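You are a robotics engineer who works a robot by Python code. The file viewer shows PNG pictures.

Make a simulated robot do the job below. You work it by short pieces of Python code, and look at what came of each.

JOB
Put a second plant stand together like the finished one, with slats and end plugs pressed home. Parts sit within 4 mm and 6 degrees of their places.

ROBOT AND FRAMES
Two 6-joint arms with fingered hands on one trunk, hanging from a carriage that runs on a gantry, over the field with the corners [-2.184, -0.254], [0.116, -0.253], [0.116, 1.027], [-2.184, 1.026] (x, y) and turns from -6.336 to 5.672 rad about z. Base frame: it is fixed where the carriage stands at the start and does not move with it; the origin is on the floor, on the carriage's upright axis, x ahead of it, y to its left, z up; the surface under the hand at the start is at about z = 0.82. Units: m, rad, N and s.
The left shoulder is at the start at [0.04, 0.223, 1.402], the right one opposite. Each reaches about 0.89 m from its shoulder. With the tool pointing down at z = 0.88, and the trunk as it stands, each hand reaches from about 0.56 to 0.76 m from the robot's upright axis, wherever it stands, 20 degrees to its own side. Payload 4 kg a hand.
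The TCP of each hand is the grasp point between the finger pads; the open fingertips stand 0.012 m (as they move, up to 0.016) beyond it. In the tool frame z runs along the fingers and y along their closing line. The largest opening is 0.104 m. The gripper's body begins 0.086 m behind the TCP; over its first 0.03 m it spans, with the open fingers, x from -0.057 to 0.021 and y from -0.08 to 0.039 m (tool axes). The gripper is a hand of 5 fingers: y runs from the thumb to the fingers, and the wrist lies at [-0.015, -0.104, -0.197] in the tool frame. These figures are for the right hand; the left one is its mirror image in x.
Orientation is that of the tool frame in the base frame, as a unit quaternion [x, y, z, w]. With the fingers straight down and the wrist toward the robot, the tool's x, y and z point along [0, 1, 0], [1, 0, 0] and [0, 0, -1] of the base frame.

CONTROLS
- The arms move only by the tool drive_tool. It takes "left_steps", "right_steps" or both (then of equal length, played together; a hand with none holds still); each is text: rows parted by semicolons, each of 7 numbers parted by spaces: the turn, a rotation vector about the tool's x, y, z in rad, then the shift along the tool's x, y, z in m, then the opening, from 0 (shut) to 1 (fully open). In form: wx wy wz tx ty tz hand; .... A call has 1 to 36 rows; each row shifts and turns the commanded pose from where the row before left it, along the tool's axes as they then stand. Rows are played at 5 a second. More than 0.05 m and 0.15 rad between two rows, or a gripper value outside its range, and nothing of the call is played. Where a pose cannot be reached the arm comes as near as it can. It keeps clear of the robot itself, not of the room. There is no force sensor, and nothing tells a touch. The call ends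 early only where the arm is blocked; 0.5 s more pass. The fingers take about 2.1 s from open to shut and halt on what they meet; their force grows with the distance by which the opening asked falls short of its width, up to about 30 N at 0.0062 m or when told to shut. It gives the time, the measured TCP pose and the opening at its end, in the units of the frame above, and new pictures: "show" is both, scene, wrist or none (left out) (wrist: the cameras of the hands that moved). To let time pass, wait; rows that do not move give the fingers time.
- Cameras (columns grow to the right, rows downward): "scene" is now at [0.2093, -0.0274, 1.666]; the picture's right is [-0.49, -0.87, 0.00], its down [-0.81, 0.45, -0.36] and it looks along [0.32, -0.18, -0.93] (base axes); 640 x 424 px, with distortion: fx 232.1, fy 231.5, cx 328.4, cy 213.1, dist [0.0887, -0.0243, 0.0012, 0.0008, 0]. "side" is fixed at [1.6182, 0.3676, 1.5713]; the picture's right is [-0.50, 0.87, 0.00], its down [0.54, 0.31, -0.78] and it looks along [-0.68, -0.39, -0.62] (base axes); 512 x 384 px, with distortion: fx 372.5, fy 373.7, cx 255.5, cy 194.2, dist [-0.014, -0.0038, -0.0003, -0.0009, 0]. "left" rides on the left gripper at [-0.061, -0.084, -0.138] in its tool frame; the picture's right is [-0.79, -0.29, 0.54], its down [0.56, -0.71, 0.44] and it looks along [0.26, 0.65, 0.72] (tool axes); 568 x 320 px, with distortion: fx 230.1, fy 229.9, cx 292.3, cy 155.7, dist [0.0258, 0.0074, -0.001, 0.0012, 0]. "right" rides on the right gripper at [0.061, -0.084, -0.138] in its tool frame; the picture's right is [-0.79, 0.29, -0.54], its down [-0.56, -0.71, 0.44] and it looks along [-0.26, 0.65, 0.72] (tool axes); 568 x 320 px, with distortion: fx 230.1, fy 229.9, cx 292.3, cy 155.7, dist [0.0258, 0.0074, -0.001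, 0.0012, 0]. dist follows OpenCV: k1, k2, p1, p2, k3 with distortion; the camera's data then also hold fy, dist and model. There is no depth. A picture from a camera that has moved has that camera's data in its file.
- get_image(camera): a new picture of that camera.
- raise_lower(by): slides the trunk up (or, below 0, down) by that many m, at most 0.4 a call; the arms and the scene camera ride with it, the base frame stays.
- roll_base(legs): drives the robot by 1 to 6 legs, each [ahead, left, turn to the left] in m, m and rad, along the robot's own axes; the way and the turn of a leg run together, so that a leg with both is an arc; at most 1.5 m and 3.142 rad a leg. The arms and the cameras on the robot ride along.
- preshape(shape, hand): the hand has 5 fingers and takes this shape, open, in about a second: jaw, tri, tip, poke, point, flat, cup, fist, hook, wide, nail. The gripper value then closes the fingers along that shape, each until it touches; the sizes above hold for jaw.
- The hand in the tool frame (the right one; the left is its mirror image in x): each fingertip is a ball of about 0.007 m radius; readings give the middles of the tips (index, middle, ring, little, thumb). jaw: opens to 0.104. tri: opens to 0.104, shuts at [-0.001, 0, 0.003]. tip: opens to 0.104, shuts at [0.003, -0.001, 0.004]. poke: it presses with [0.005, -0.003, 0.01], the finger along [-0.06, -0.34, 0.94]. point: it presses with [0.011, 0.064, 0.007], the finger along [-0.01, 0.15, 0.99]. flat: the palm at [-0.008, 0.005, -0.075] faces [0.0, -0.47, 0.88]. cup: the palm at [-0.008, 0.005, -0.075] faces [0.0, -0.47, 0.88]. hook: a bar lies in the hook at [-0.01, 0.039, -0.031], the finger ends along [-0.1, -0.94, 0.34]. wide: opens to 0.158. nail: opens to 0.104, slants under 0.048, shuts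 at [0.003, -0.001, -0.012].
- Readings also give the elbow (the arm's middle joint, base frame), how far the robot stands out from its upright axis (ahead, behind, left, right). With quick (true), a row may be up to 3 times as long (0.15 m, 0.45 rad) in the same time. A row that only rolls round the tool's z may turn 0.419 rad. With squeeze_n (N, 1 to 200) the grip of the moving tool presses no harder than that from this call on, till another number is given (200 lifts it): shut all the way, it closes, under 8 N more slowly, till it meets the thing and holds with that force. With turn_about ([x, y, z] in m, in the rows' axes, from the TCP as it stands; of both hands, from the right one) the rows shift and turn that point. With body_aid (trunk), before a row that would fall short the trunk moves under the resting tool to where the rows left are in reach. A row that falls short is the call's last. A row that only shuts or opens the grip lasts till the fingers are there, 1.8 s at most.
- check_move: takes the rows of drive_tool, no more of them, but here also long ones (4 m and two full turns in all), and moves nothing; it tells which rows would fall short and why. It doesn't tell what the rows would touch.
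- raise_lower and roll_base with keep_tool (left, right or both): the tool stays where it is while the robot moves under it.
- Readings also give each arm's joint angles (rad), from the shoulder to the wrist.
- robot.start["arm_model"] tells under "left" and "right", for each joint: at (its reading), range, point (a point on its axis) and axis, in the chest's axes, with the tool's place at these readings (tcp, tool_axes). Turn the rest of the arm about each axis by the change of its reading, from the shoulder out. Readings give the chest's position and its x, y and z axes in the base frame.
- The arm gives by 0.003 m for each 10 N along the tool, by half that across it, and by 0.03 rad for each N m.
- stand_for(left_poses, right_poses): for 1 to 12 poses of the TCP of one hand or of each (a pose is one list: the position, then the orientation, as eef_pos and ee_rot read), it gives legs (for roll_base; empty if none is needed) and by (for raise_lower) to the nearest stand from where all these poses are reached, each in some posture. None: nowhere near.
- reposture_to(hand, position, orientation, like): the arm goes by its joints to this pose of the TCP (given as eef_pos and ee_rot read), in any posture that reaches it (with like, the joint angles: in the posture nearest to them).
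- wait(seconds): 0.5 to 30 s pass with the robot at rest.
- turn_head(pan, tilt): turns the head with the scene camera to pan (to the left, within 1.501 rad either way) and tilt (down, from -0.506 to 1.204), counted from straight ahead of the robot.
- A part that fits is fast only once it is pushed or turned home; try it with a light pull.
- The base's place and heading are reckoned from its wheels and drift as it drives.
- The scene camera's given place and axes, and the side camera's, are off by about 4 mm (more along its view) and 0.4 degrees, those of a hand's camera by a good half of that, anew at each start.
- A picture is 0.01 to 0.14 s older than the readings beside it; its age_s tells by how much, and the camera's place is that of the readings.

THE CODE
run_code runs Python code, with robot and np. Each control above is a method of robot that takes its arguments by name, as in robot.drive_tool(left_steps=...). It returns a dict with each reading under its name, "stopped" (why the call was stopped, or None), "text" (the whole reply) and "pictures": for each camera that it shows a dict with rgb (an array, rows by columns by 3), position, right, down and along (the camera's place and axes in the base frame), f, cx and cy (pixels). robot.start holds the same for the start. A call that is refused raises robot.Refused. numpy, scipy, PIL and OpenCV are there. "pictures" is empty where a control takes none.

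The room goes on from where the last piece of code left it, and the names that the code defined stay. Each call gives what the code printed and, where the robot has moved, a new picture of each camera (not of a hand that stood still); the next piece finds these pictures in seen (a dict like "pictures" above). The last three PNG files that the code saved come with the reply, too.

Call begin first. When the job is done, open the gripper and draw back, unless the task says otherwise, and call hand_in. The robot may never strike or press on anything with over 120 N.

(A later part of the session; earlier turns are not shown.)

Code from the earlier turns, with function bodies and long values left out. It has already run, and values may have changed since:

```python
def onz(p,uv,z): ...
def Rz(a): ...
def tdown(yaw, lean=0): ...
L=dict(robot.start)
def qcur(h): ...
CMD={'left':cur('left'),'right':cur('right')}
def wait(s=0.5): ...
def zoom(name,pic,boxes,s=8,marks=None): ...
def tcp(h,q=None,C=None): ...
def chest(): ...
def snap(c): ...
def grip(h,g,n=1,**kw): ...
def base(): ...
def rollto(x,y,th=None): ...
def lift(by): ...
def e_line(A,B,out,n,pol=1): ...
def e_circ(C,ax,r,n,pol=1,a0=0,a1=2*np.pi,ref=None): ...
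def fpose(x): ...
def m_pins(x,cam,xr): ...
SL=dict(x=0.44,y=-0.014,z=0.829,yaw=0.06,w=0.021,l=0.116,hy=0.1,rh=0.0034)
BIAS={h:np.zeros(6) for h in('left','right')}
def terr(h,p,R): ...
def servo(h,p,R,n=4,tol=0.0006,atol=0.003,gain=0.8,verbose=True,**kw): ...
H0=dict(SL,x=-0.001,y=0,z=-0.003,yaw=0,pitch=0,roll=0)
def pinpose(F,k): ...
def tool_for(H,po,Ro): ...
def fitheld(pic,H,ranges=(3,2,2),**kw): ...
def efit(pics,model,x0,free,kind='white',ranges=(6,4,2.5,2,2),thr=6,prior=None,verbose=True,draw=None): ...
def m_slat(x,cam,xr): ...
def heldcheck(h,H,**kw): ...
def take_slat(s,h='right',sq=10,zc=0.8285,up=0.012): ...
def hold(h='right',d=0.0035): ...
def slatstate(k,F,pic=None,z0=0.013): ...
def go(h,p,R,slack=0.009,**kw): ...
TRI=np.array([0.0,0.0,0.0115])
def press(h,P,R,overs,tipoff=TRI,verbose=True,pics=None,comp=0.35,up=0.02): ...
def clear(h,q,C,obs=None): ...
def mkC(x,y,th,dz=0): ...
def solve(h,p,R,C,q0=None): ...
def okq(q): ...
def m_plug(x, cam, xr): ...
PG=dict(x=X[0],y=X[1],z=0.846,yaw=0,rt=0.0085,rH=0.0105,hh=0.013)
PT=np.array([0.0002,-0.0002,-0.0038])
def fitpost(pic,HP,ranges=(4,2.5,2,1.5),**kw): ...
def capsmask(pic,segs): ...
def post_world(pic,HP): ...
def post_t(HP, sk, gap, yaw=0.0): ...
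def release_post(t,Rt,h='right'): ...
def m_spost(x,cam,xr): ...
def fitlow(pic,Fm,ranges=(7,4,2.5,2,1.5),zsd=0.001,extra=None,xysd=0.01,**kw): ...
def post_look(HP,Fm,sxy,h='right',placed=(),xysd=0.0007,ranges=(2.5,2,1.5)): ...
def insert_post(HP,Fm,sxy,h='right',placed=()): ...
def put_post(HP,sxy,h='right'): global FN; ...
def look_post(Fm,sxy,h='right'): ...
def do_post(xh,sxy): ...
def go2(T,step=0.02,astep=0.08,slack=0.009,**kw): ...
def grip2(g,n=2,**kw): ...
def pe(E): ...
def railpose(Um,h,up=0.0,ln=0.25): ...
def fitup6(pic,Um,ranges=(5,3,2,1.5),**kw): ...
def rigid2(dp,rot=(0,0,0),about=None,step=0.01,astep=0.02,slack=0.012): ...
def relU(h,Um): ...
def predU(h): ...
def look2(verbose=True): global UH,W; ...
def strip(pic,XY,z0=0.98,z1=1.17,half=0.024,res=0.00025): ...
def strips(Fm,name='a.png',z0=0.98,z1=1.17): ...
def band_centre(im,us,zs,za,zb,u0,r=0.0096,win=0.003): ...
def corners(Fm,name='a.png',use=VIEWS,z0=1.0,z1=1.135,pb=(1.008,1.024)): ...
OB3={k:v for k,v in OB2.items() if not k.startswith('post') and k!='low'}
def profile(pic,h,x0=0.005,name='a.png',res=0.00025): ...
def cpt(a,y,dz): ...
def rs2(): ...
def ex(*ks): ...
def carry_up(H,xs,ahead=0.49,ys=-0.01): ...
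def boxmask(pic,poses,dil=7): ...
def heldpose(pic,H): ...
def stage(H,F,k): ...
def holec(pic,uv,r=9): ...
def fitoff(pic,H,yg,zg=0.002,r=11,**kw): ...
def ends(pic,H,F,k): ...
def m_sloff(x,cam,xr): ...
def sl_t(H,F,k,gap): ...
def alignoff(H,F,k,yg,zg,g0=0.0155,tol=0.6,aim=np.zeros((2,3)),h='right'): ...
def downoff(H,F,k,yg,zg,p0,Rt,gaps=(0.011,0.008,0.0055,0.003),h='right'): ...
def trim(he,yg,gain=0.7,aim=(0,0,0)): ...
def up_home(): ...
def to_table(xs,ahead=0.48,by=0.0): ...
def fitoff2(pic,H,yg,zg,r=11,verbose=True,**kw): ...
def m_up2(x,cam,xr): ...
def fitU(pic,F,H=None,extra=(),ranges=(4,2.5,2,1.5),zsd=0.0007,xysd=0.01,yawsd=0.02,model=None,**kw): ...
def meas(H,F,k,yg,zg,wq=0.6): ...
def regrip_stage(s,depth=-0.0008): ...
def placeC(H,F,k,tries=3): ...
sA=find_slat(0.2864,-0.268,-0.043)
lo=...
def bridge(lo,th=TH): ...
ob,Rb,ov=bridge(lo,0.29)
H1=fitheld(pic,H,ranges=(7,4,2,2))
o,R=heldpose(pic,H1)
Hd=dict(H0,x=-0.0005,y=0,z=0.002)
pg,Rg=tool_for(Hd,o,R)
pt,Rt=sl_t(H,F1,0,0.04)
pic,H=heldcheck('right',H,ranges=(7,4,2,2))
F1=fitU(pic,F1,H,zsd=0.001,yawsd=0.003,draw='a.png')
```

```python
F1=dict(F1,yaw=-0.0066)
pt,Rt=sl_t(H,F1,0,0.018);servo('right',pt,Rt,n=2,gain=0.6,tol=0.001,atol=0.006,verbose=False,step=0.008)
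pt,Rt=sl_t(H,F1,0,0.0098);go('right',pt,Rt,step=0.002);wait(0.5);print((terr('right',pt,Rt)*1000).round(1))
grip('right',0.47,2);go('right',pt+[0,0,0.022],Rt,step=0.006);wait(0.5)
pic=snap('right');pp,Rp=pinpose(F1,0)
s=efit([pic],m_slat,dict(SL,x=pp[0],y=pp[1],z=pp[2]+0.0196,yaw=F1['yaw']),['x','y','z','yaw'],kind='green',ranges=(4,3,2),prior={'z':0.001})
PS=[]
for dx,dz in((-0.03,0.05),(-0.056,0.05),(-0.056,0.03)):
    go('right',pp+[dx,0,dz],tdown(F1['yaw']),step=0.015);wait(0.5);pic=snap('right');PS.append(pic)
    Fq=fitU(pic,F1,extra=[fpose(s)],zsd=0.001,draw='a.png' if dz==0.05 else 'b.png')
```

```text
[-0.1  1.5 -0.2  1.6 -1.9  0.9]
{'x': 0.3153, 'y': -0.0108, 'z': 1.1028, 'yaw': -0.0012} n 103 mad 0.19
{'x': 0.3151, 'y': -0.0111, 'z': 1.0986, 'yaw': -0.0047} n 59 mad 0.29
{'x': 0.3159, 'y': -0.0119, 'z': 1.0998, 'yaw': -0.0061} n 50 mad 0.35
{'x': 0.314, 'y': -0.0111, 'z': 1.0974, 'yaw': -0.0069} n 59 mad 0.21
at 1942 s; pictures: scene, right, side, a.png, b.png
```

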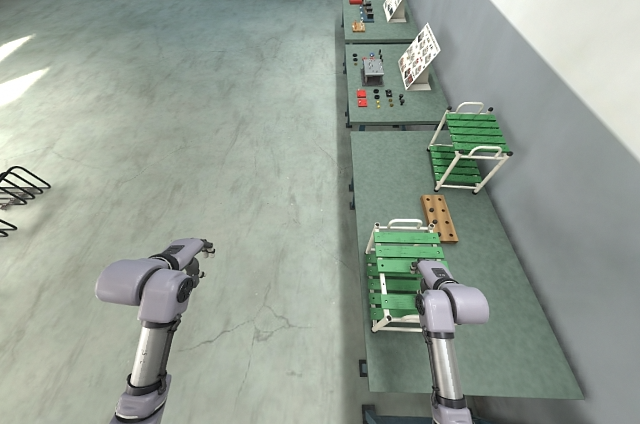

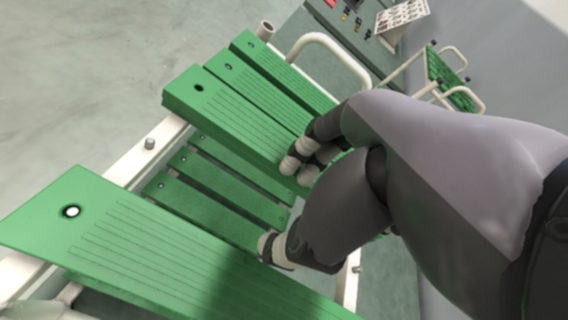

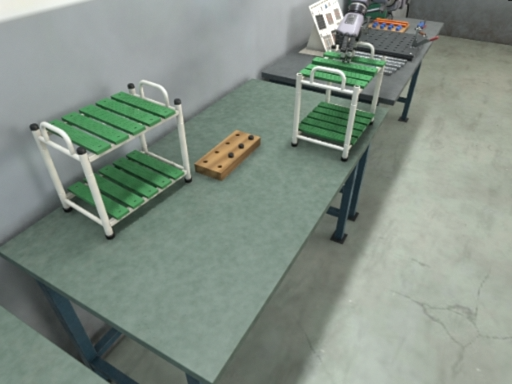

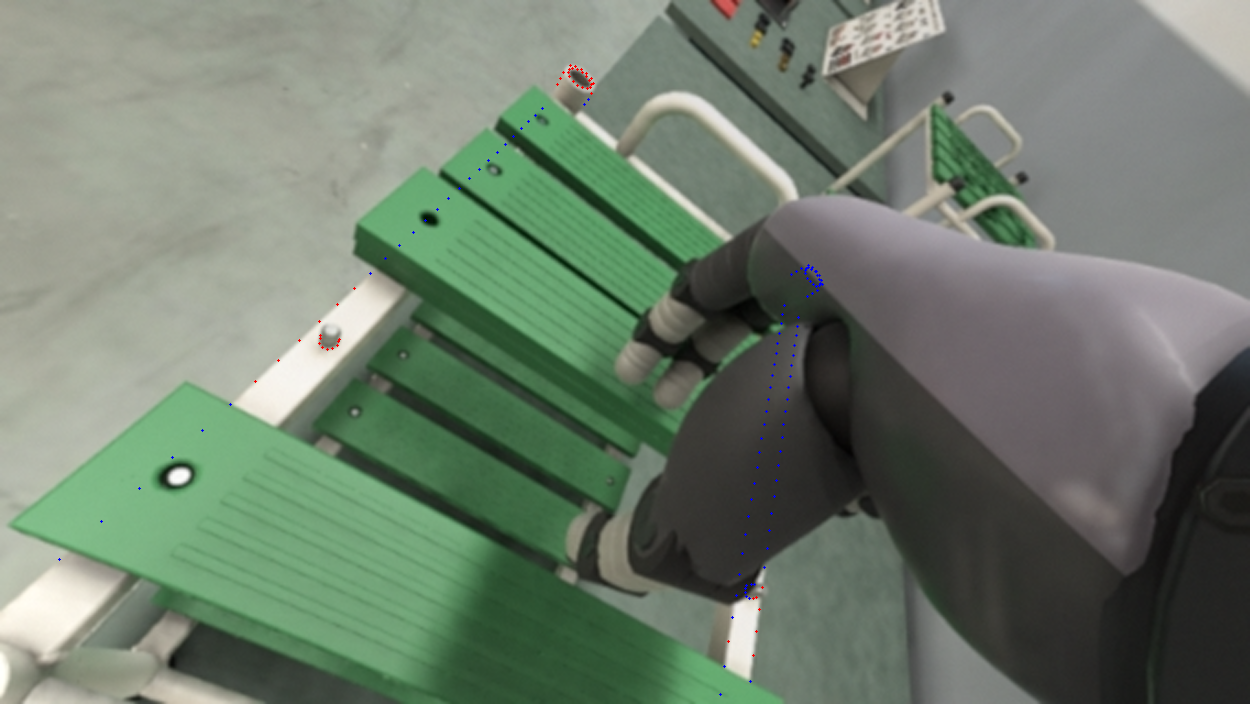

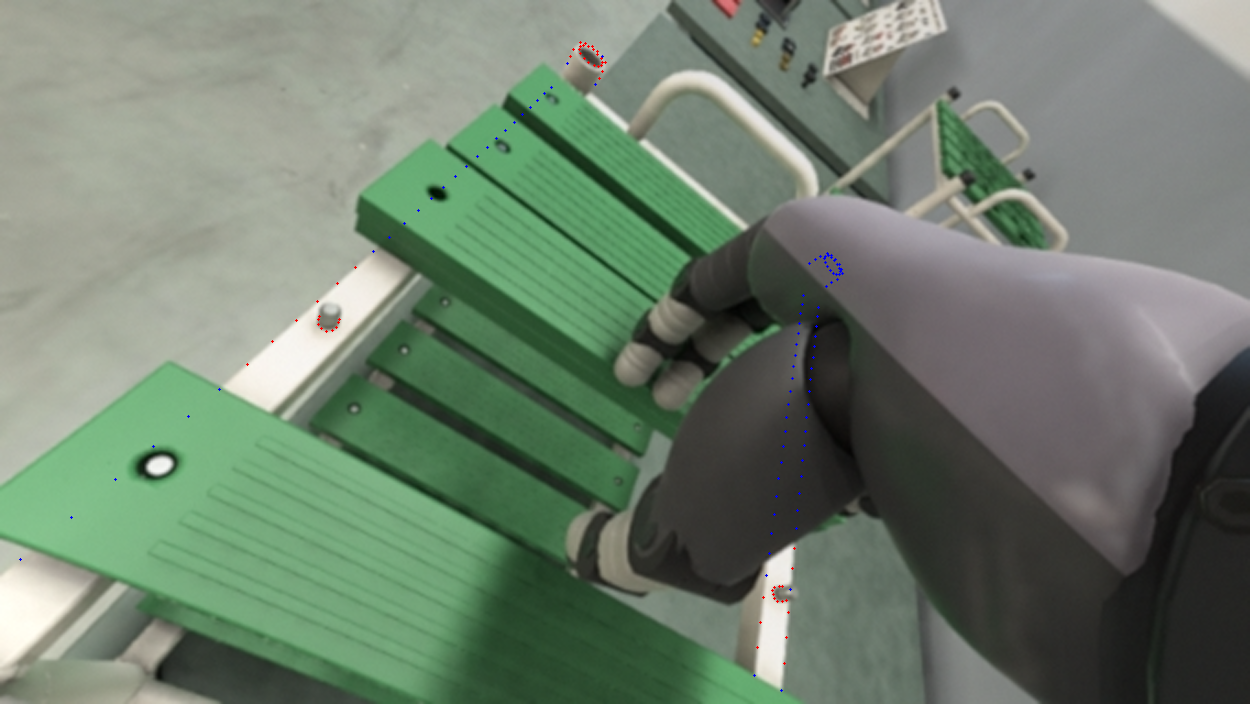

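```python
F1=dict(F1,x=0.3152,y=-0.0114,z=1.0992,yaw=-0.0062)
def m_ponly(x,cam,xr): return m_pins(x,cam,xr)
def fitref(pic,F,H=None,extra=(),**kw):
    pp,Rp=pinpose(F,-2);poses=list(extra)+([heldpose(pic,H)] if H is not None else [])
    return efit([dict(pic,mask=boxmask(pic,poses))],m_slat,dict(SL,x=pp[0],y=pp[1],z=pp[2]+0.0098,yaw=F['yaw']),['x','y','yaw'],kind='green',ranges=(4,2.5,2,1.5),**kw)
for pic in PS:
    Fq=efit([dict(pic,mask=boxmask(pic,[fpose(s)]))],m_ponly,F1,['x','y','yaw'],ranges=(4,2.5,2,1.5),prior={'yaw':0.01})
    r=fitref(pic,F1,extra=[fpose(s)]);o,R=fpose(r);pp,Rp=pinpose(Fq,-1)
    print('  pins in ref frame',(R.T@(pp-o)*1000).round(2),round(Fq['yaw']-r['yaw'],4))
pp,Rp=pinpose(F1,0)
go('right',pp+[-0.056,0,0.045],tdown(F1['yaw']),step=0.01);go('right',pp+[0,0,0.042],tdown(F1['yaw']),step=0.015);wait(0.5);pic=snap('right')
s=efit([pic],m_slat,s,['x','y','z','yaw'],kind='green',ranges=(4,3,2),prior={'z':0.001})
```

```text
{'x': 0.315, 'y': -0.011, 'yaw': -0.005} n 19 mad 0.14
{'x': 0.2033, 'y': -0.0101, 'yaw': -0.0031} n 36 mad 0.33
  pins in ref frame [55.71 -0.41 -9.8 ] -0.0019
{'x': 0.3159, 'y': -0.0118, 'yaw': -0.0096} n 11 mad 0.10
{'x': 0.2038, 'y': -0.0105, 'yaw': -0.0071} n 74 mad 0.20
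  pins in ref frame [56.02 -0.43 -9.8 ] -0.0026
{'x': 0.3137, 'y': -0.0111, 'yaw': -0.0042} n 19 mad 0.23
{'x': 0.2016, 'y': -0.0101, 'yaw': -0.0107} n 69 mad 0.18
  pins in ref frame [56.16 -0.11 -9.8 ] 0.0065
{'x': 0.3152, 'y': -0.0104, 'z': 1.1026, 'yaw': -0.0031} n 101 mad 0.18
at 1944 s; pictures: scene, right, side
```

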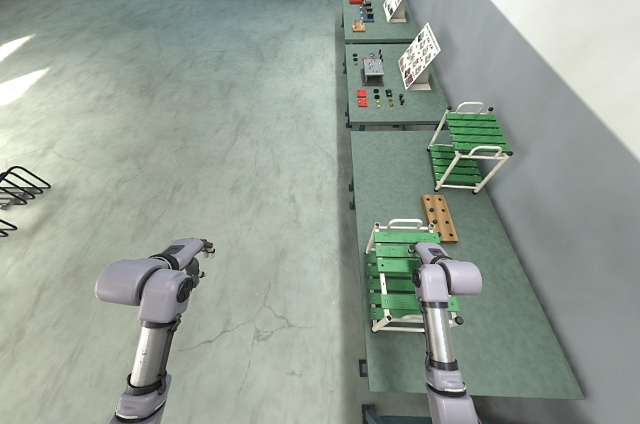

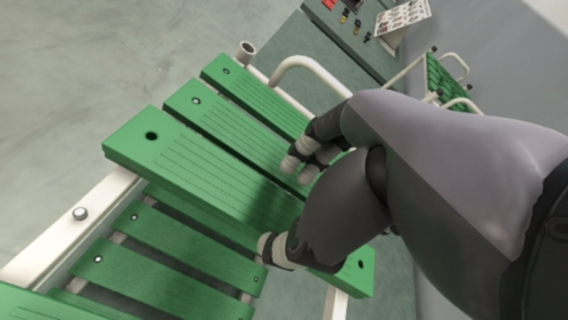

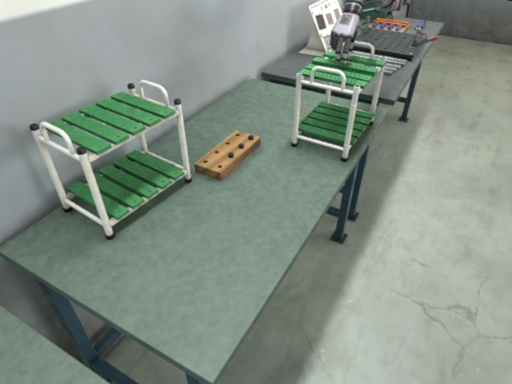

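```python
_measC=meas
def meas(H,F,k,yg,zg):
    pic,H=heldcheck('right',H,ranges=(5,3,2),verbose=False)
    r=fitref(pic,F,H,verbose=False);e=ends(pic,H,F,k)
    if r['_n']>45 and r['_mad']<0.4:
        o,R=fpose(r);yw=0.5*(r['yaw']+F['yaw']);c=o+R@[0.056,-0.0003,0]+Rz(yw)@[0.056,0,0]
        e=0.3*e+0.7*ends(pic,H,dict(F,x=c[0],y=c[1],yaw=yw),k)
    else: print('weak',r['_n'],r['_mad'])
    return pic,H,e
pic,H=regrip_stage(s,depth=-0.001)
F1,e=placeC(H,F1,-1)
```

```text
hold 0.0365 0.0339
{'x': 0.0, 'y': -0.0001, 'z': -0.0001, 'yaw': -0.0101, 'pitch': 0.0123, 'roll': -0.0148} n 87 mad 0.09
 al [[0.1, -0.5, 11.8], [-0.1, -0.4, 16.4]]
 al [[-0.9, 0.9, 15.0], [1.9, 1.0, 12.4]]
 al [[-0.0, 0.2, 14.8], [0.9, 0.2, 14.5]]
 al [[2.0, 1.1, 13.3], [-1.5, 1.1, 13.9]]
 al [[-0.1, -0.6, 15.5], [0.5, -0.6, 15.2]]
 al [[0.6, -0.3, 15.0], [1.0, -0.3, 15.1]]
 al [[-1.5, -0.5, 16.1], [0.7, -0.5, 12.9]]
 al [[0.2, -0.3, 15.3], [-0.7, -0.3, 14.2]]
 al [[-1.0, 0.6, 15.7], [0.9, 0.6, 14.4]]
 al [[-1.5, 0.4, 14.5], [-1.2, 0.4, 15.9]]
 gap 0.0105 [[0.5, -0.3, 9.2], [0.8, -0.3, 10.6]] [ 0.3  0.6  0.9 -5.  -0.8  3.2] 0.0345
 gap 0.008 [[0.0, -0.2, 7.0], [-0.4, -0.2, 6.5]] [-0.4  0.5  0.3 -4.9 -0.8  3. ] 0.0348
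 gap 0.0055 [[0.8, -0.2, 3.6], [-0.2, -0.2, 7.2]] [ 0.3  0.6  1.4 -0.7 -2.8  2.4] 0.0348
 gap 0.004 [[1.2, -0.1, 3.5], [0.0, -0.1, 7.5]] [ 0.8  0.8  2.7  1.3 -7.7  3.4] 0.036
{'x': 0.3154, 'y': -0.011, 'z': 1.0992, 'yaw': -0.0062} n 27 mad 0.16
rests [[0.0, -0.4, 0.2], [1.2, -0.2, 10.0]] 95 0.12
at 1989 s; pictures: scene, right, side, b.png
```

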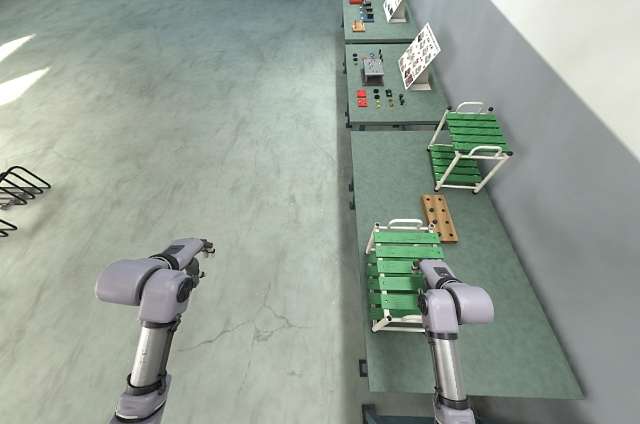

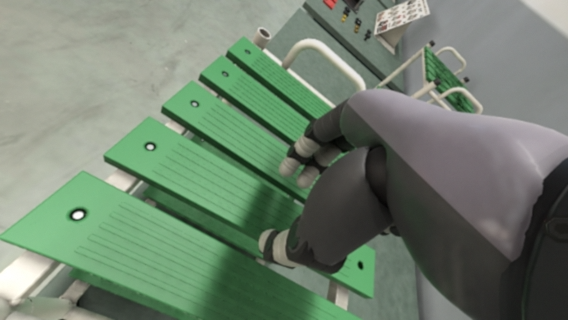

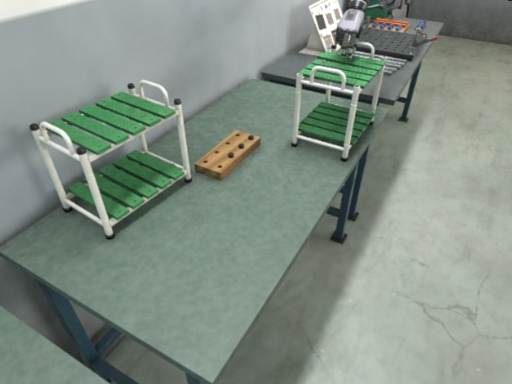

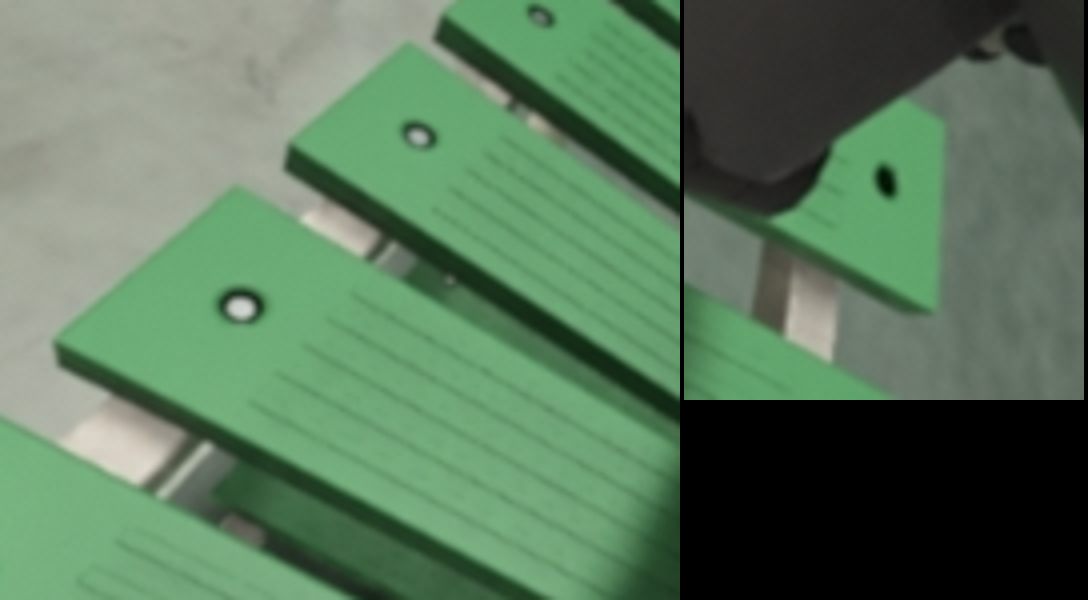

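```python
print(TRI)
grip('right',0,3,squeeze_n=200)
pp,Rp=pinpose(F1,-1);Rt=tdown(F1['yaw'])
P=pp+Rp@[0.001,-0.06,0.0098+0.008]
b=base();rollto(b[0]-0.02,b[1]-0.045);rs2();wait(0.5)
go('right',P-Rt@TRI+[0,0,0.02],Rt,step=0.01);wait(0.5)
pic=snap('right');print(fitref(pic,F1)['_n']);F2=fitU(pic,F1,zsd=0.0005,yawsd=0.002,xysd=0.004,ranges=(6,4,2.5,2,1.5),draw='a.png')
e=slatstate(-1,F2,pic,z0=0.015)
```

```text
[0.     0.     0.0115]
base [-0.2144  0.2263  0.0052] [-0.2135, 0.2265, 0.01]
{'x': 0.2016, 'y': -0.0102, 'yaw': -0.0091} n 57 mad 0.44
57
{'x': 0.3128, 'y': -0.0118, 'z': 1.0993, 'yaw': -0.0026} n 18 mad 0.20
rests [[1.4, -0.1, 0.4], [1.9, 0.2, 11.1]] 81 0.22
at 1995 s; pictures: scene, right, left, side, a.png
```

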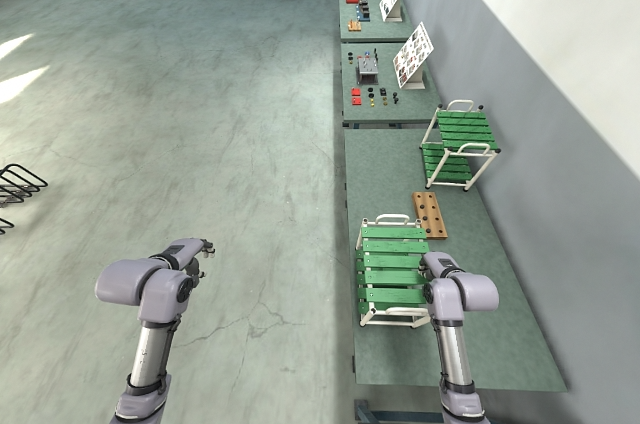

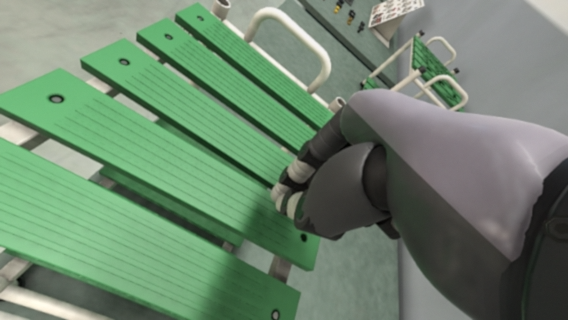

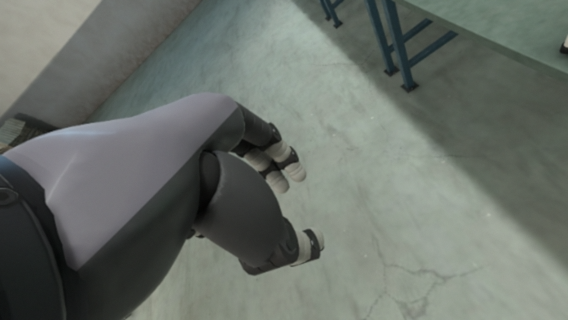

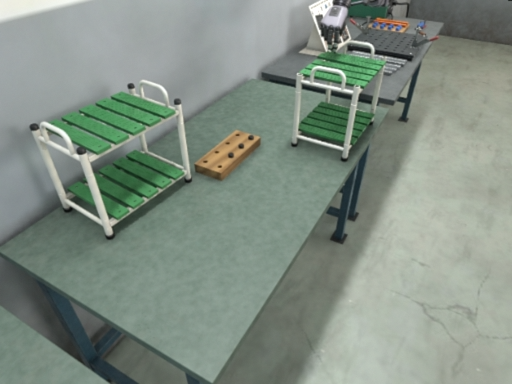

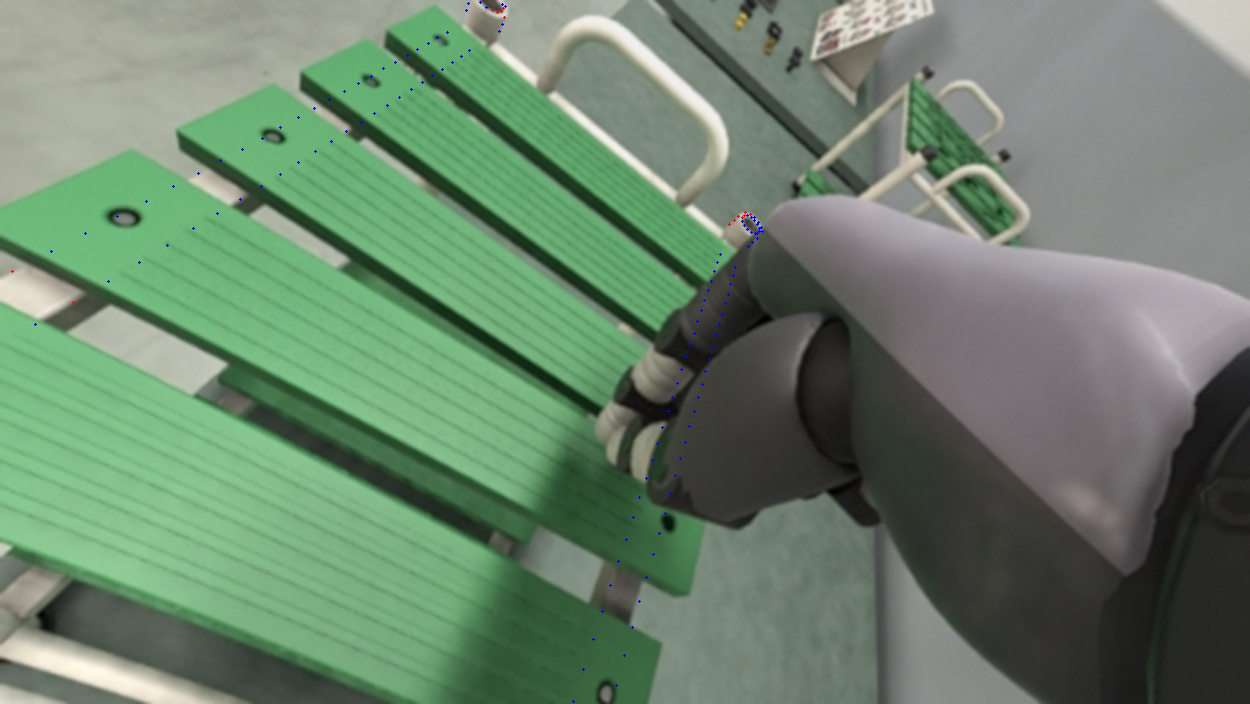

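```python
F2=dict(F1,x=0.3139,y=-0.0118)
pp,Rp=pinpose(F2,-1);P=pp+Rp@[0.001,-0.065,0.0098+0.0085];pt=P-Rt@TRI
servo('right',pt+[0,0,0.004],Rt,n=2,gain=0.6,tol=0.001,atol=0.01,verbose=False,step=0.005)
def st(z0=0.015):
    wait(0.5);pic=snap('right');print((terr('right',pt,Rt)*1000).round(1)[:3],end=' ');return slatstate(-1,F2,pic,z0=z0),pic
go('right',pt-[0,0,0.001],Rt,step=0.0015);e,pic=st()
for dx in(0.001,0.002,0.003,0.004):
    go('right',pt-[dx,0,0.0018],Rt,step=0.001);e,pic=st()
    if e[1,2]<7: break
zoom('b.png',pic,[(240,170,360,320)],5)
```

```text
[ 1.  -0.3 -0.4] rests [[7.5, 8.9, -11.1], [7.7, 9.1, -1.9]] 80 0.12
[-0.9  1.2 -3.2] rests [[-1.3, 0.0, -0.3], [-0.8, 0.0, -0.5]] 75 0.22
at 2001 s; pictures: scene, right, side, b.png
```

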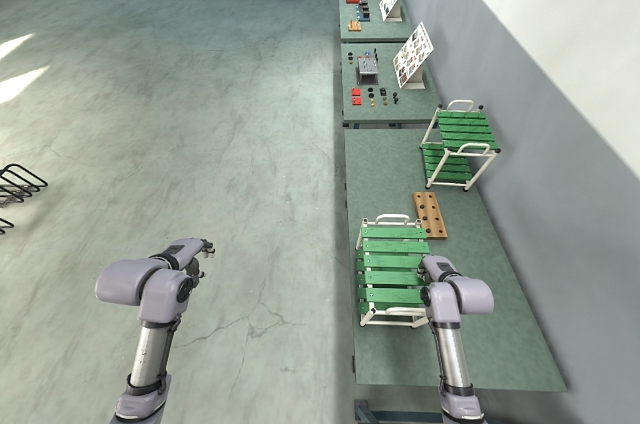

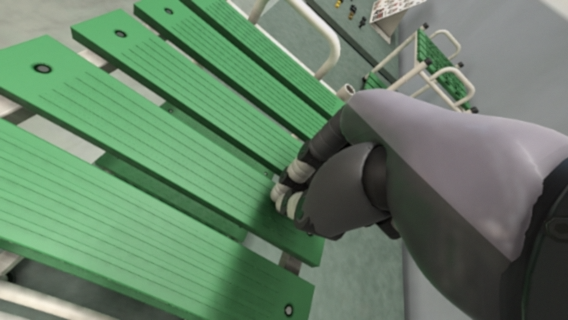

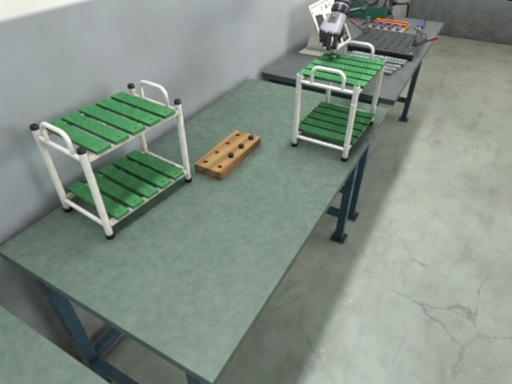

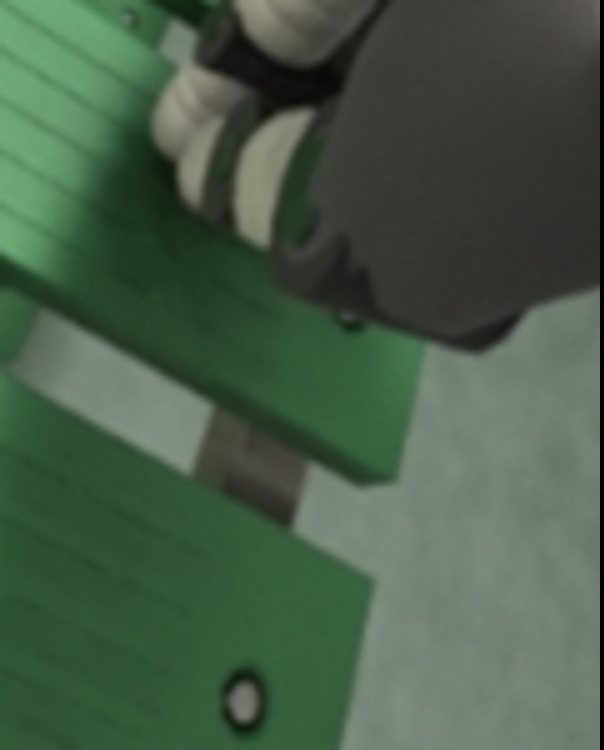

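```python
go('right',pt+[0,0,0.012],Rt,step=0.004);BIAS['right'][:]=0
def pressk(F,k,sy,overs=(0.004,0.013)):
    pp,Rp=pinpose(F,k);P=pp+Rp@[{2:-0.003,-2:0.002}.get(k,0),sy*0.088,0.0098];R=tdown(F['yaw'])
    q=solve('right',P-R@TRI,R,chest(),qcur('right'))[0];print('k',k,sy,clear('right',q,chest(),ex('stand','table')),q.round(2))
    return press('right',P,R,list(overs),verbose=True)
for k in(-2,-1,0): pressk(F2,k,-1)
p,R=CMD['right'];go('right',p+[-0.02,0,0.02],R,step=0.01)
b=base();rollto(b[0]+0.11,b[1]-0.02);rs2()
for k in(1,2): pressk(F2,k,-1)
```

```text
k -2 -1 (0.029, 'hnear') [-0.21  0.23  2.    0.16 -1.13  0.12]
 over 4 pos [ 1.   1.1  0.8 -1.4 -5.4 -0.6] tips z [0.004, 0.0023, -0.0662, -0.0714, 0.0015]
 over 13 pos [  2.2   1.2  -0.5   4.1 -19.   -1.1] tips z [0.004, 0.0023, -0.0662, -0.0714, 0.0015]
k -1 -1 (0.058, 'hnear') [-0.05  0.2   1.84  0.16 -1.15  0.07]
 over 4 pos [  2.    1.4   2.    5.1 -10.6   0.8] tips z [0.0038, 0.0023, -0.0662, -0.0714, 0.0015]
 over 13 pos [  1.3   1.2  -0.5   8.4 -17.4   1.4] tips z [0.0041, 0.0023, -0.0662, -0.0714, 0.0015]
k 0 -1 (0.093, 'hnear') [ 0.13  0.17  1.66  0.15 -1.14  0.03]
 over 4 pos [-0.2 -0.5  0.7  2.1 -5.9 -0.6] tips z [0.0038, 0.0023, -0.0662, -0.0714, 0.0008]
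 over 13 pos [  2.2  -1.   -0.5   4.3 -16.8   0.4] tips z [0.004, 0.0023, -0.0662, -0.0714, 0.0008]
base [-0.1017  0.2066  0.007 ] [-0.1069, 0.2054, 0.007]
k 1 -1 (0.068, 'hfar') [-0.04  0.13  1.86  0.1  -1.16  0.05]
 over 4 pos [-0.9  0.3  1.4  2.  -7.1  1.5] tips z [0.003, 0.001, -0.0599, -0.0655, 0.0021]
 over 13 pos [ -1.6   0.7  -0.    5.9 -18.    1.6] tips z [0.0045, 0.001, -0.0628, -0.068, 0.0011]
k 2 -1 (0.025, 'hfar') [ 0.12  0.11  1.67  0.1  -1.15  0.03]
 over 4 pos [-0.8  0.9  1.6  3.3 -8.4  1. ] tips z [0.0053, 0.0032, -0.0619, -0.0679, 0.0019]
 over 13 pos [ -0.5   0.4   0.1   5.4 -18.3   1.9] tips z [0.0041, 0.0037, -0.0577, -0.064, 0.0024]
at 2049 s; pictures: scene, right, left, side
```

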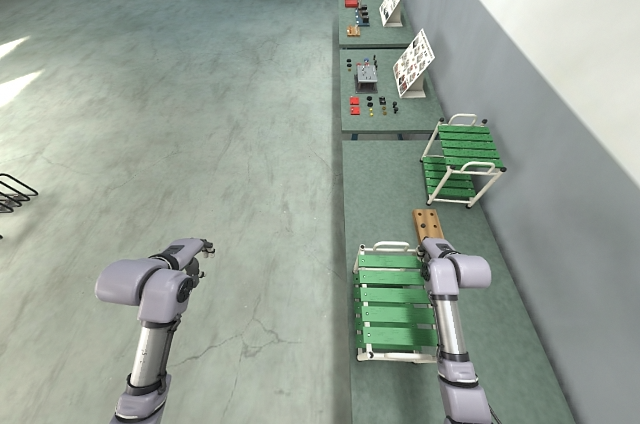

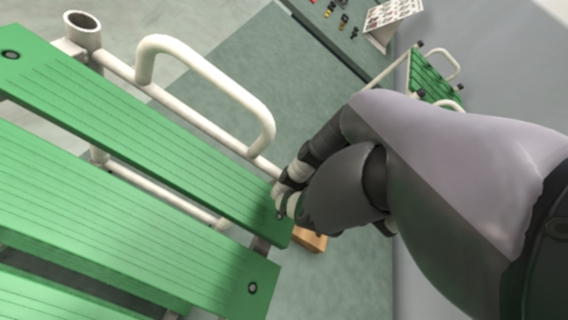

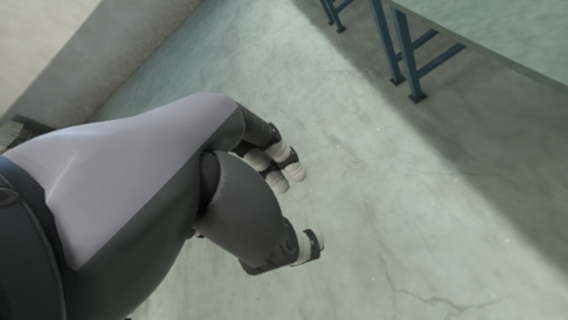

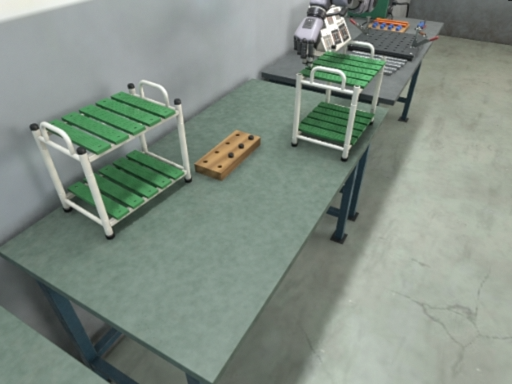

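```python
p,R=CMD['right'];go('right',[0.36,p[1],1.15],R,step=0.015)
b=base();rollto(b[0],b[1]+0.17);rs2();wait(0.5)
pic=snap('right');F2=fitU(pic,F2,zsd=0.0005,yawsd=0.002,xysd=0.004,ranges=(6,4,2.5,2,1.5))
for k in(2,1): pressk(F2,k,1)
p,R=CMD['right'];go('right',p+[0.02,0,0.02],R,step=0.01)
b=base();rollto(b[0]-0.125,b[1]);rs2()
for k in(0,-1,-2): pressk(F2,k,1)
p,R=CMD['right'];go('right',p+[0.02,0,0.05],R,step=0.015)
```

```text
base [-0.1029  0.3769  0.0071] [-0.1008, 0.3741, 0.008]
{'x': 0.3166, 'y': -0.0107, 'z': 1.0992, 'yaw': -0.0042} n 30 mad 0.14
k 2 1 (0.02, 'hfar') [ 0.13  0.09  1.66  0.08 -1.14  0.02]
 over 4 pos [ -0.    1.2   2.2   6.2 -11.5   0.3] tips z [0.0048, 0.0016, -0.0641, -0.0691, 0.0012]
 over 13 pos [  1.7   0.2  -0.1   9.6 -23.5  -0.4] tips z [0.004, 0.0018, -0.0641, -0.0696, 0.0007]
k 1 1 (0.064, 'hfar') [-0.03  0.11  1.85  0.08 -1.17  0.04]
 over 4 pos [ 0.4  0.1  0.5  3.  -7.8 -0.2] tips z [0.0049, 0.0023, -0.0641, -0.0695, 0.0007]
 over 13 pos [  0.4   1.2  -0.1   7.8 -22.7  -0.7] tips z [0.0044, 0.0023, -0.0641, -0.07, 0.0007]
base [-0.2324  0.3761  0.0048] [-0.2364, 0.374, 0.005]
k 0 1 (0.092, 'hnear') [ 0.19  0.08  1.59  0.07 -1.13  0.01]
 over 4 pos [ 0.3  1.3  1.5  6.5 -8.9 -2.8] tips z [0.0041, 0.0023, -0.0646, -0.07, 0.0007]
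 over 13 pos [  0.4  -0.    0.2   7.6 -19.9  -2.2] tips z [0.0037, 0.0023, -0.0646, -0.07, 0.0007]
k -1 1 (0.052, 'hnear') [ 0.03  0.1   1.78  0.08 -1.16  0.03]
 over 4 pos [ 0.2 -0.3  1.9  5.1 -5.1 -2.8] tips z [0.0038, 0.0023, -0.0646, -0.07, 0.0007]
 over 13 pos [ -0.6   0.    0.    8.1 -17.   -2.5] tips z [0.0039, 0.0023, -0.0646, -0.07, 0.0007]
k -2 1 (0.019, 'hnear') [-0.13  0.11  1.94  0.08 -1.16  0.05]
 over 4 pos [ 1.2 -1.3  2.3  3.8 -9.2 -2.5] tips z [0.0037, 0.0023, -0.0646, -0.07, 0.0007]
 over 13 pos [  1.2  -0.9   1.1   7.8 -20.   -2.8] tips z [0.0037, 0.0023, -0.0646, -0.07, 0.0007]
at 2109 s; pictures: scene, right, left, side
```

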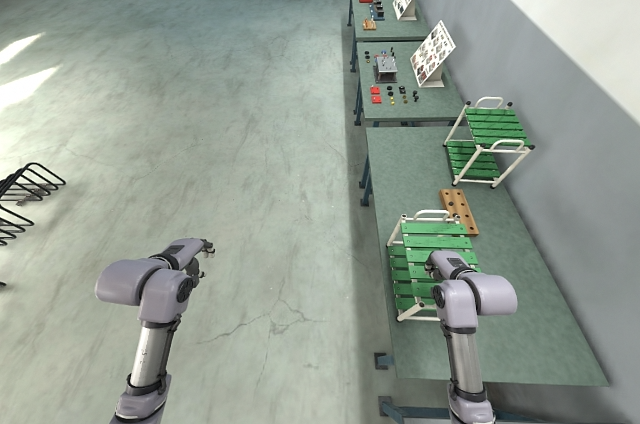

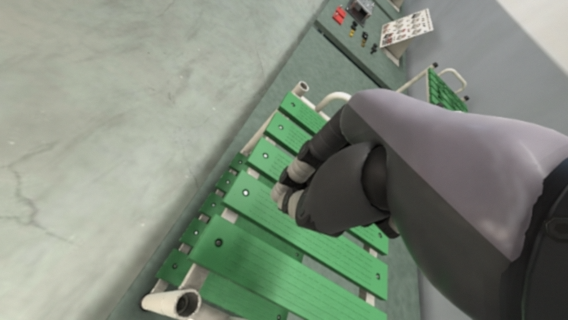

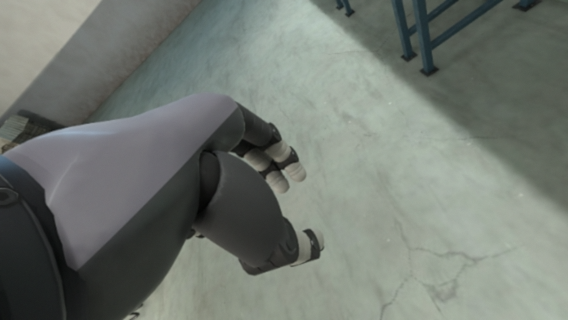

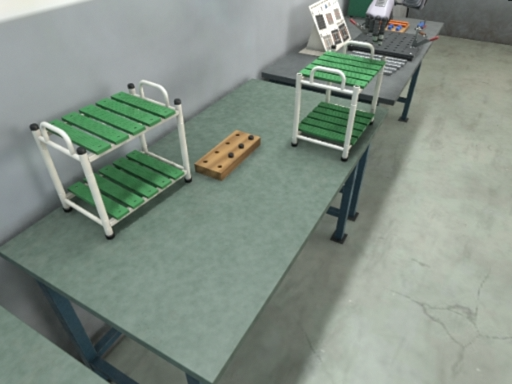

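```python
print(PT,PG)
up_home();grip('right',0.36,2)
b=base();rollto(b[0],0.0);rollto(0.085,-0.003,0.0);rs2()
go('right',[0.57,-0.262,tcp('right')[0][2]],tdown(0),step=0.03)
q=qcur('right');C=mkC(*base(),1.43-1.4026);print(clear('right',q,C,OB3),clear('left',qcur('left'),C,OB3))
for P in([0.563,-0.255,0.869],[0.633,-0.255,0.869],[0.66,-0.255,0.869]):
    q=solve('right',P,tdown(0),C)[0];print(q.round(2),clear('right',q,C,ex('holder','table')))
```

```text
[ 0.0002 -0.0002 -0.0038] {'x': 0.901, 'y': -0.156, 'z': 0.843, 'yaw': 0, 'rt': 0.0082, 'rH': 0.01, 'hh': 0.0117}
base [-0.2327 -0.0052 -0.0028] [-0.2294, -0.0021, -0.006]
base [ 0.0852 -0.004  -0.0028] [0.0841, -0.0041, -0.009]
(0.016, 'stand') (0.148, 'stand')
[-0.02 -0.06  1.62 -0.06 -0.96 -0.01] (0.013, 'stand')
[ 0.19 -0.05  1.37 -0.05 -0.92  0.01] (0.016, 'stand')
[ 0.27 -0.05  1.26 -0.05 -0.89  0.01] (0.017, 'stand')
at 2120 s; pictures: scene, right, left, side
```

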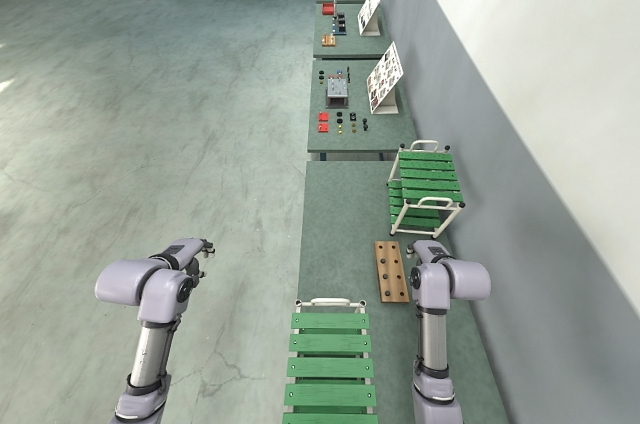

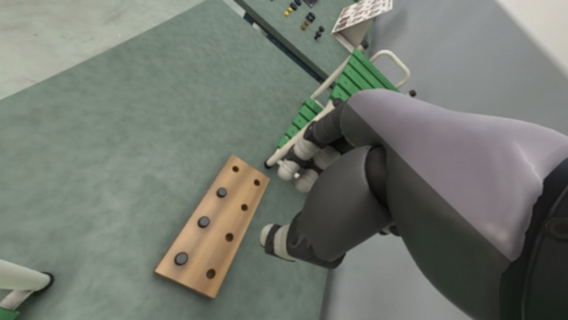

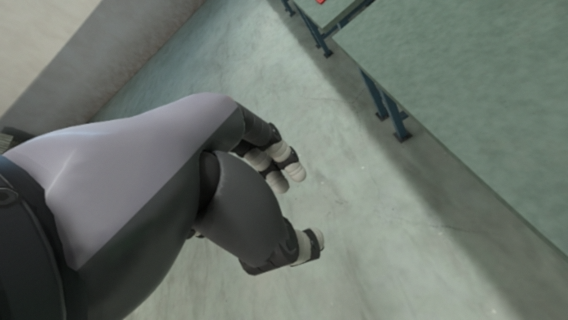

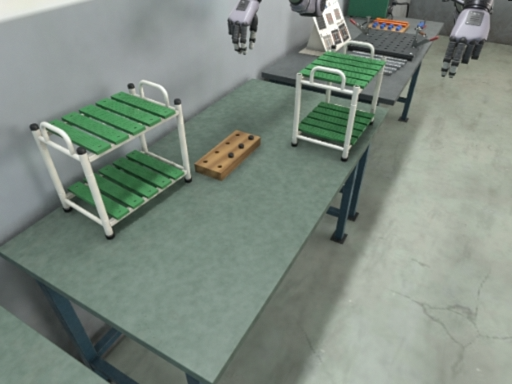

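```python
YP=0.4
for bx,by in((0.07,-0.04),(0.11,-0.04)):
    C=mkC(bx,by,0,1.44-1.4026)
    for P in([0.563,-0.255,1.02],[0.563,-0.255,0.869],[0.633,-0.255,0.869],[0.703,-0.255,0.869]):
        q,ok=solve('right',P,tdown(YP),C)[:2];print(bx,P,ok,q.round(2),clear('right',q,C,ex('holder','table')))
    print(clear('left',qcur('left'),C,OB3))
```

```text
0.07 [0.563, -0.255, 1.02] True [ 0.13 -0.06  1.97  0.19 -1.49 -0.37] (0.051, 'stand')
0.07 [0.563, -0.255, 0.869] True [ 0.06 -0.04  1.56  0.24 -1.03 -0.47] (0.056, 'stand')
0.07 [0.633, -0.255, 0.869] True [ 0.28 -0.03  1.28  0.25 -0.97 -0.48] (0.058, 'stand')
0.07 [0.703, -0.255, 0.869] True [ 0.54 -0.02  0.88  0.29 -0.84 -0.52] (0.06, 'stand')
(0.118, 'stand')
0.11 [0.563, -0.255, 1.02] True [ 0.02 -0.07  2.1   0.18 -1.52 -0.37] (0.047, 'stand')
0.11 [0.563, -0.255, 0.869] True [-0.05 -0.04  1.68  0.24 -1.04 -0.47] (0.055, 'stand')
0.11 [0.633, -0.255, 0.869] True [ 0.15 -0.03  1.45  0.24 -1.01 -0.47] (0.057, 'stand')
0.11 [0.703, -0.255, 0.869] True [ 0.38 -0.03  1.13  0.26 -0.92 -0.49] (0.059, 'stand')
(0.118, 'stand')
at 2120 s; pictures: none, as the robot has not moved
```

```python
rollto(0.07,-0.04);rs2()
go('right',[0.563,-0.258,tcp('right')[0][2]],tdown(YP),step=0.03)
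lift(1.44-chest()[0][2]);rs2()
go('right',[0.555,-0.27,0.93],tdown(YP),step=0.025);wait(0.5);pic=snap('right')
def fitplug(pic,X,**kw):
    return efit([pic],m_plug,dict(PG,**X),['x','y','z'],kind='white',ranges=(8,5,3,2),prior={'z':0.002},**kw)
PL=[fitplug(pic,dict(x=x,y=-0.255,z=0.868),draw='a.png' if x<0.6 else None) for x in(0.563,0.633,0.703)]
zoom('b.png',pic,[(170,60,320,260)],4)
```

```text
base [ 0.0673 -0.0388 -0.0027] [0.0686, -0.0413, -0.001]
chest [0.0687, -0.0384, 1.4392]
{'x': 0.5585, 'y': -0.2542, 'z': 0.8719} n 31 mad 0.10
{'x': 0.6285, 'y': -0.2543, 'z': 0.8681} n 7 mad 0.02
{'x': 0.703, 'y': -0.255, 'z': 0.868} n 1 mad 0.00
at 2127 s; pictures: scene, right, left, side, a.png, b.png
```

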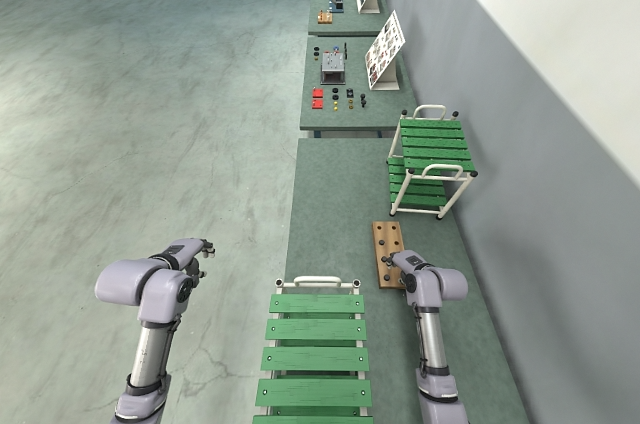

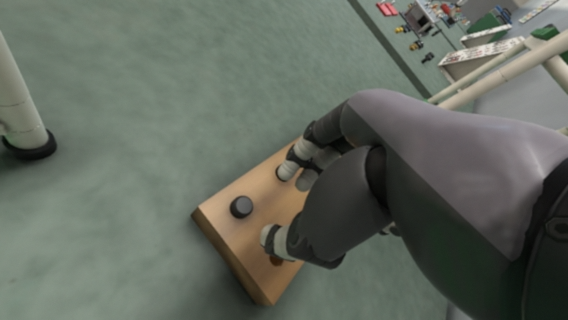

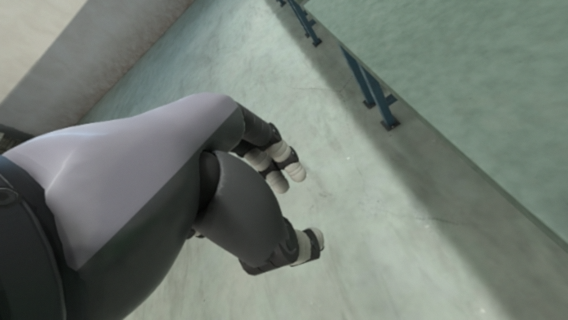

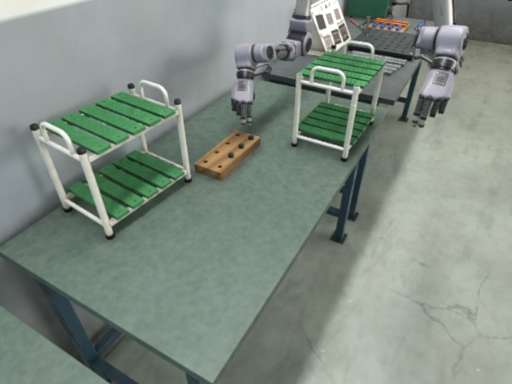

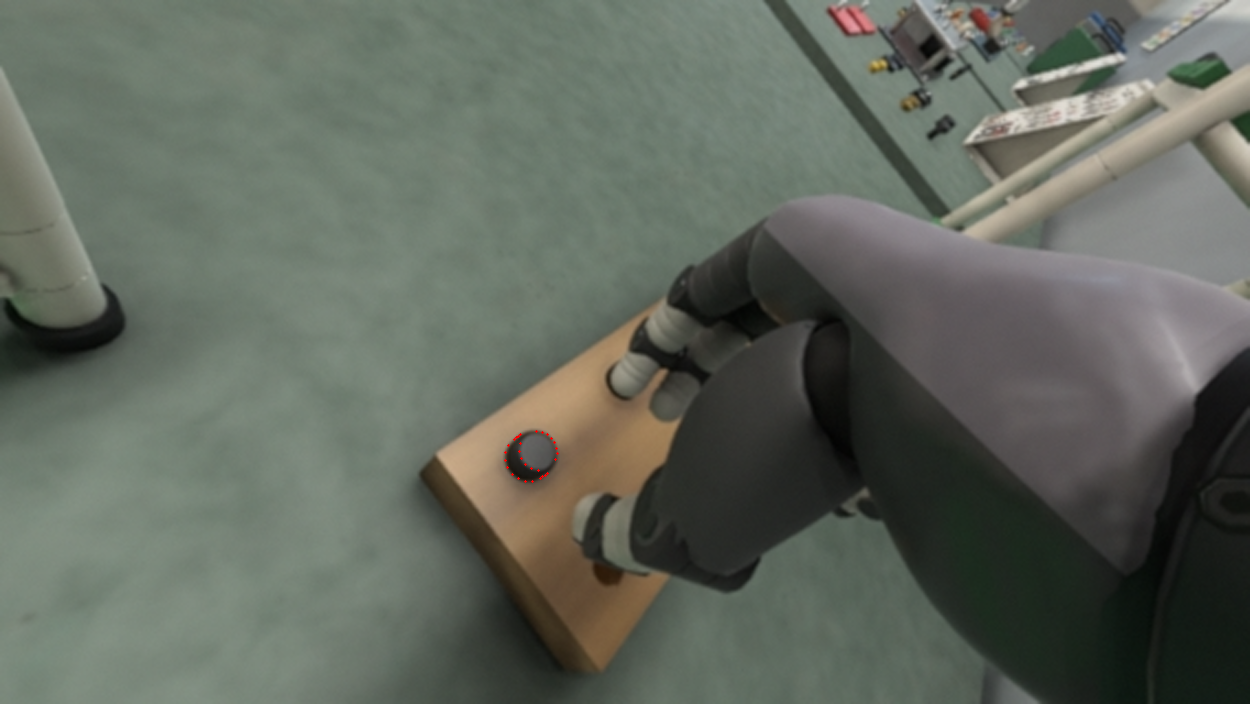

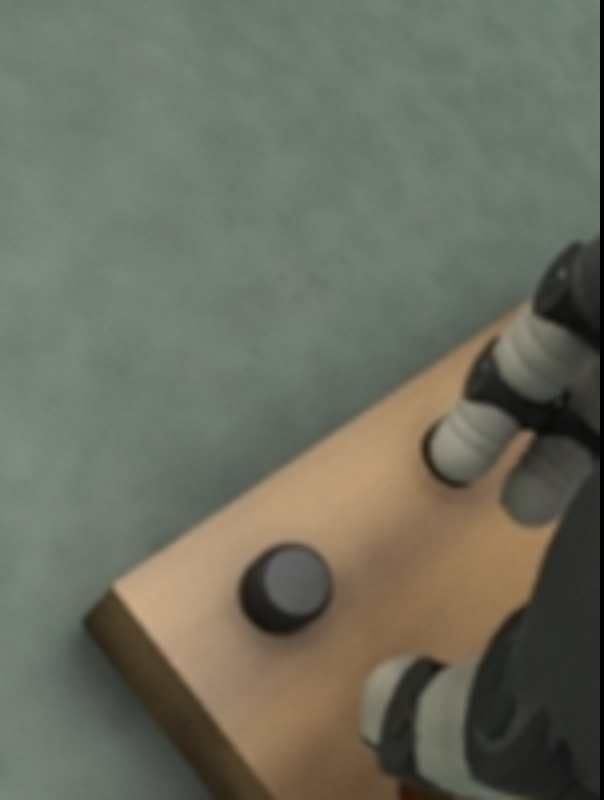

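```python
PP=[pic]
for P in([0.60,-0.30,0.91],[0.53,-0.31,0.90],[0.56,-0.258,0.893]):
    go('right',P,tdown(YP),step=0.02);wait(0.5);PP.append(snap('right'))
p1=efit(PP,m_plug,PL[0],['x','y','z','hh'],ranges=(6,4,3,2),draw='a.png')
def m_hole(x,cam,xr): return [e_circ(np.array([x['x'],x['y'],x['z']]),np.array([0,0,1.]),x['r'],20,-1)]
def m_holder(x,cam,xr):
    o,R=fpose(x);A=np.array
    es=[e_line(A([0.004,0,0]),A([0.2,0,0]),A([0,1.,0]),30,1)]
    return [(X@R.T+o,T@R.T,O@R.T,p) for X,T,O,p in es]
c=onz(PP[0],(199,206),0.86);print(c)
hd=efit(PP,m_holder,dict(x=c[0],y=c[1],z=0.86,yaw=0),['y','z','yaw'],ranges=(8,5,3,2),draw='b.png')
```

```text
{'x': 0.5617, 'y': -0.254, 'z': 0.865, 'hh': 0.0133} n 111 mad 0.49
[ 0.5301 -0.2311  0.86  ]
{'y': -0.2283, 'z': 0.8493, 'yaw': 0.0037} n 90 mad 0.35
at 2132 s; pictures: scene, right, side, a.png, b.png
```

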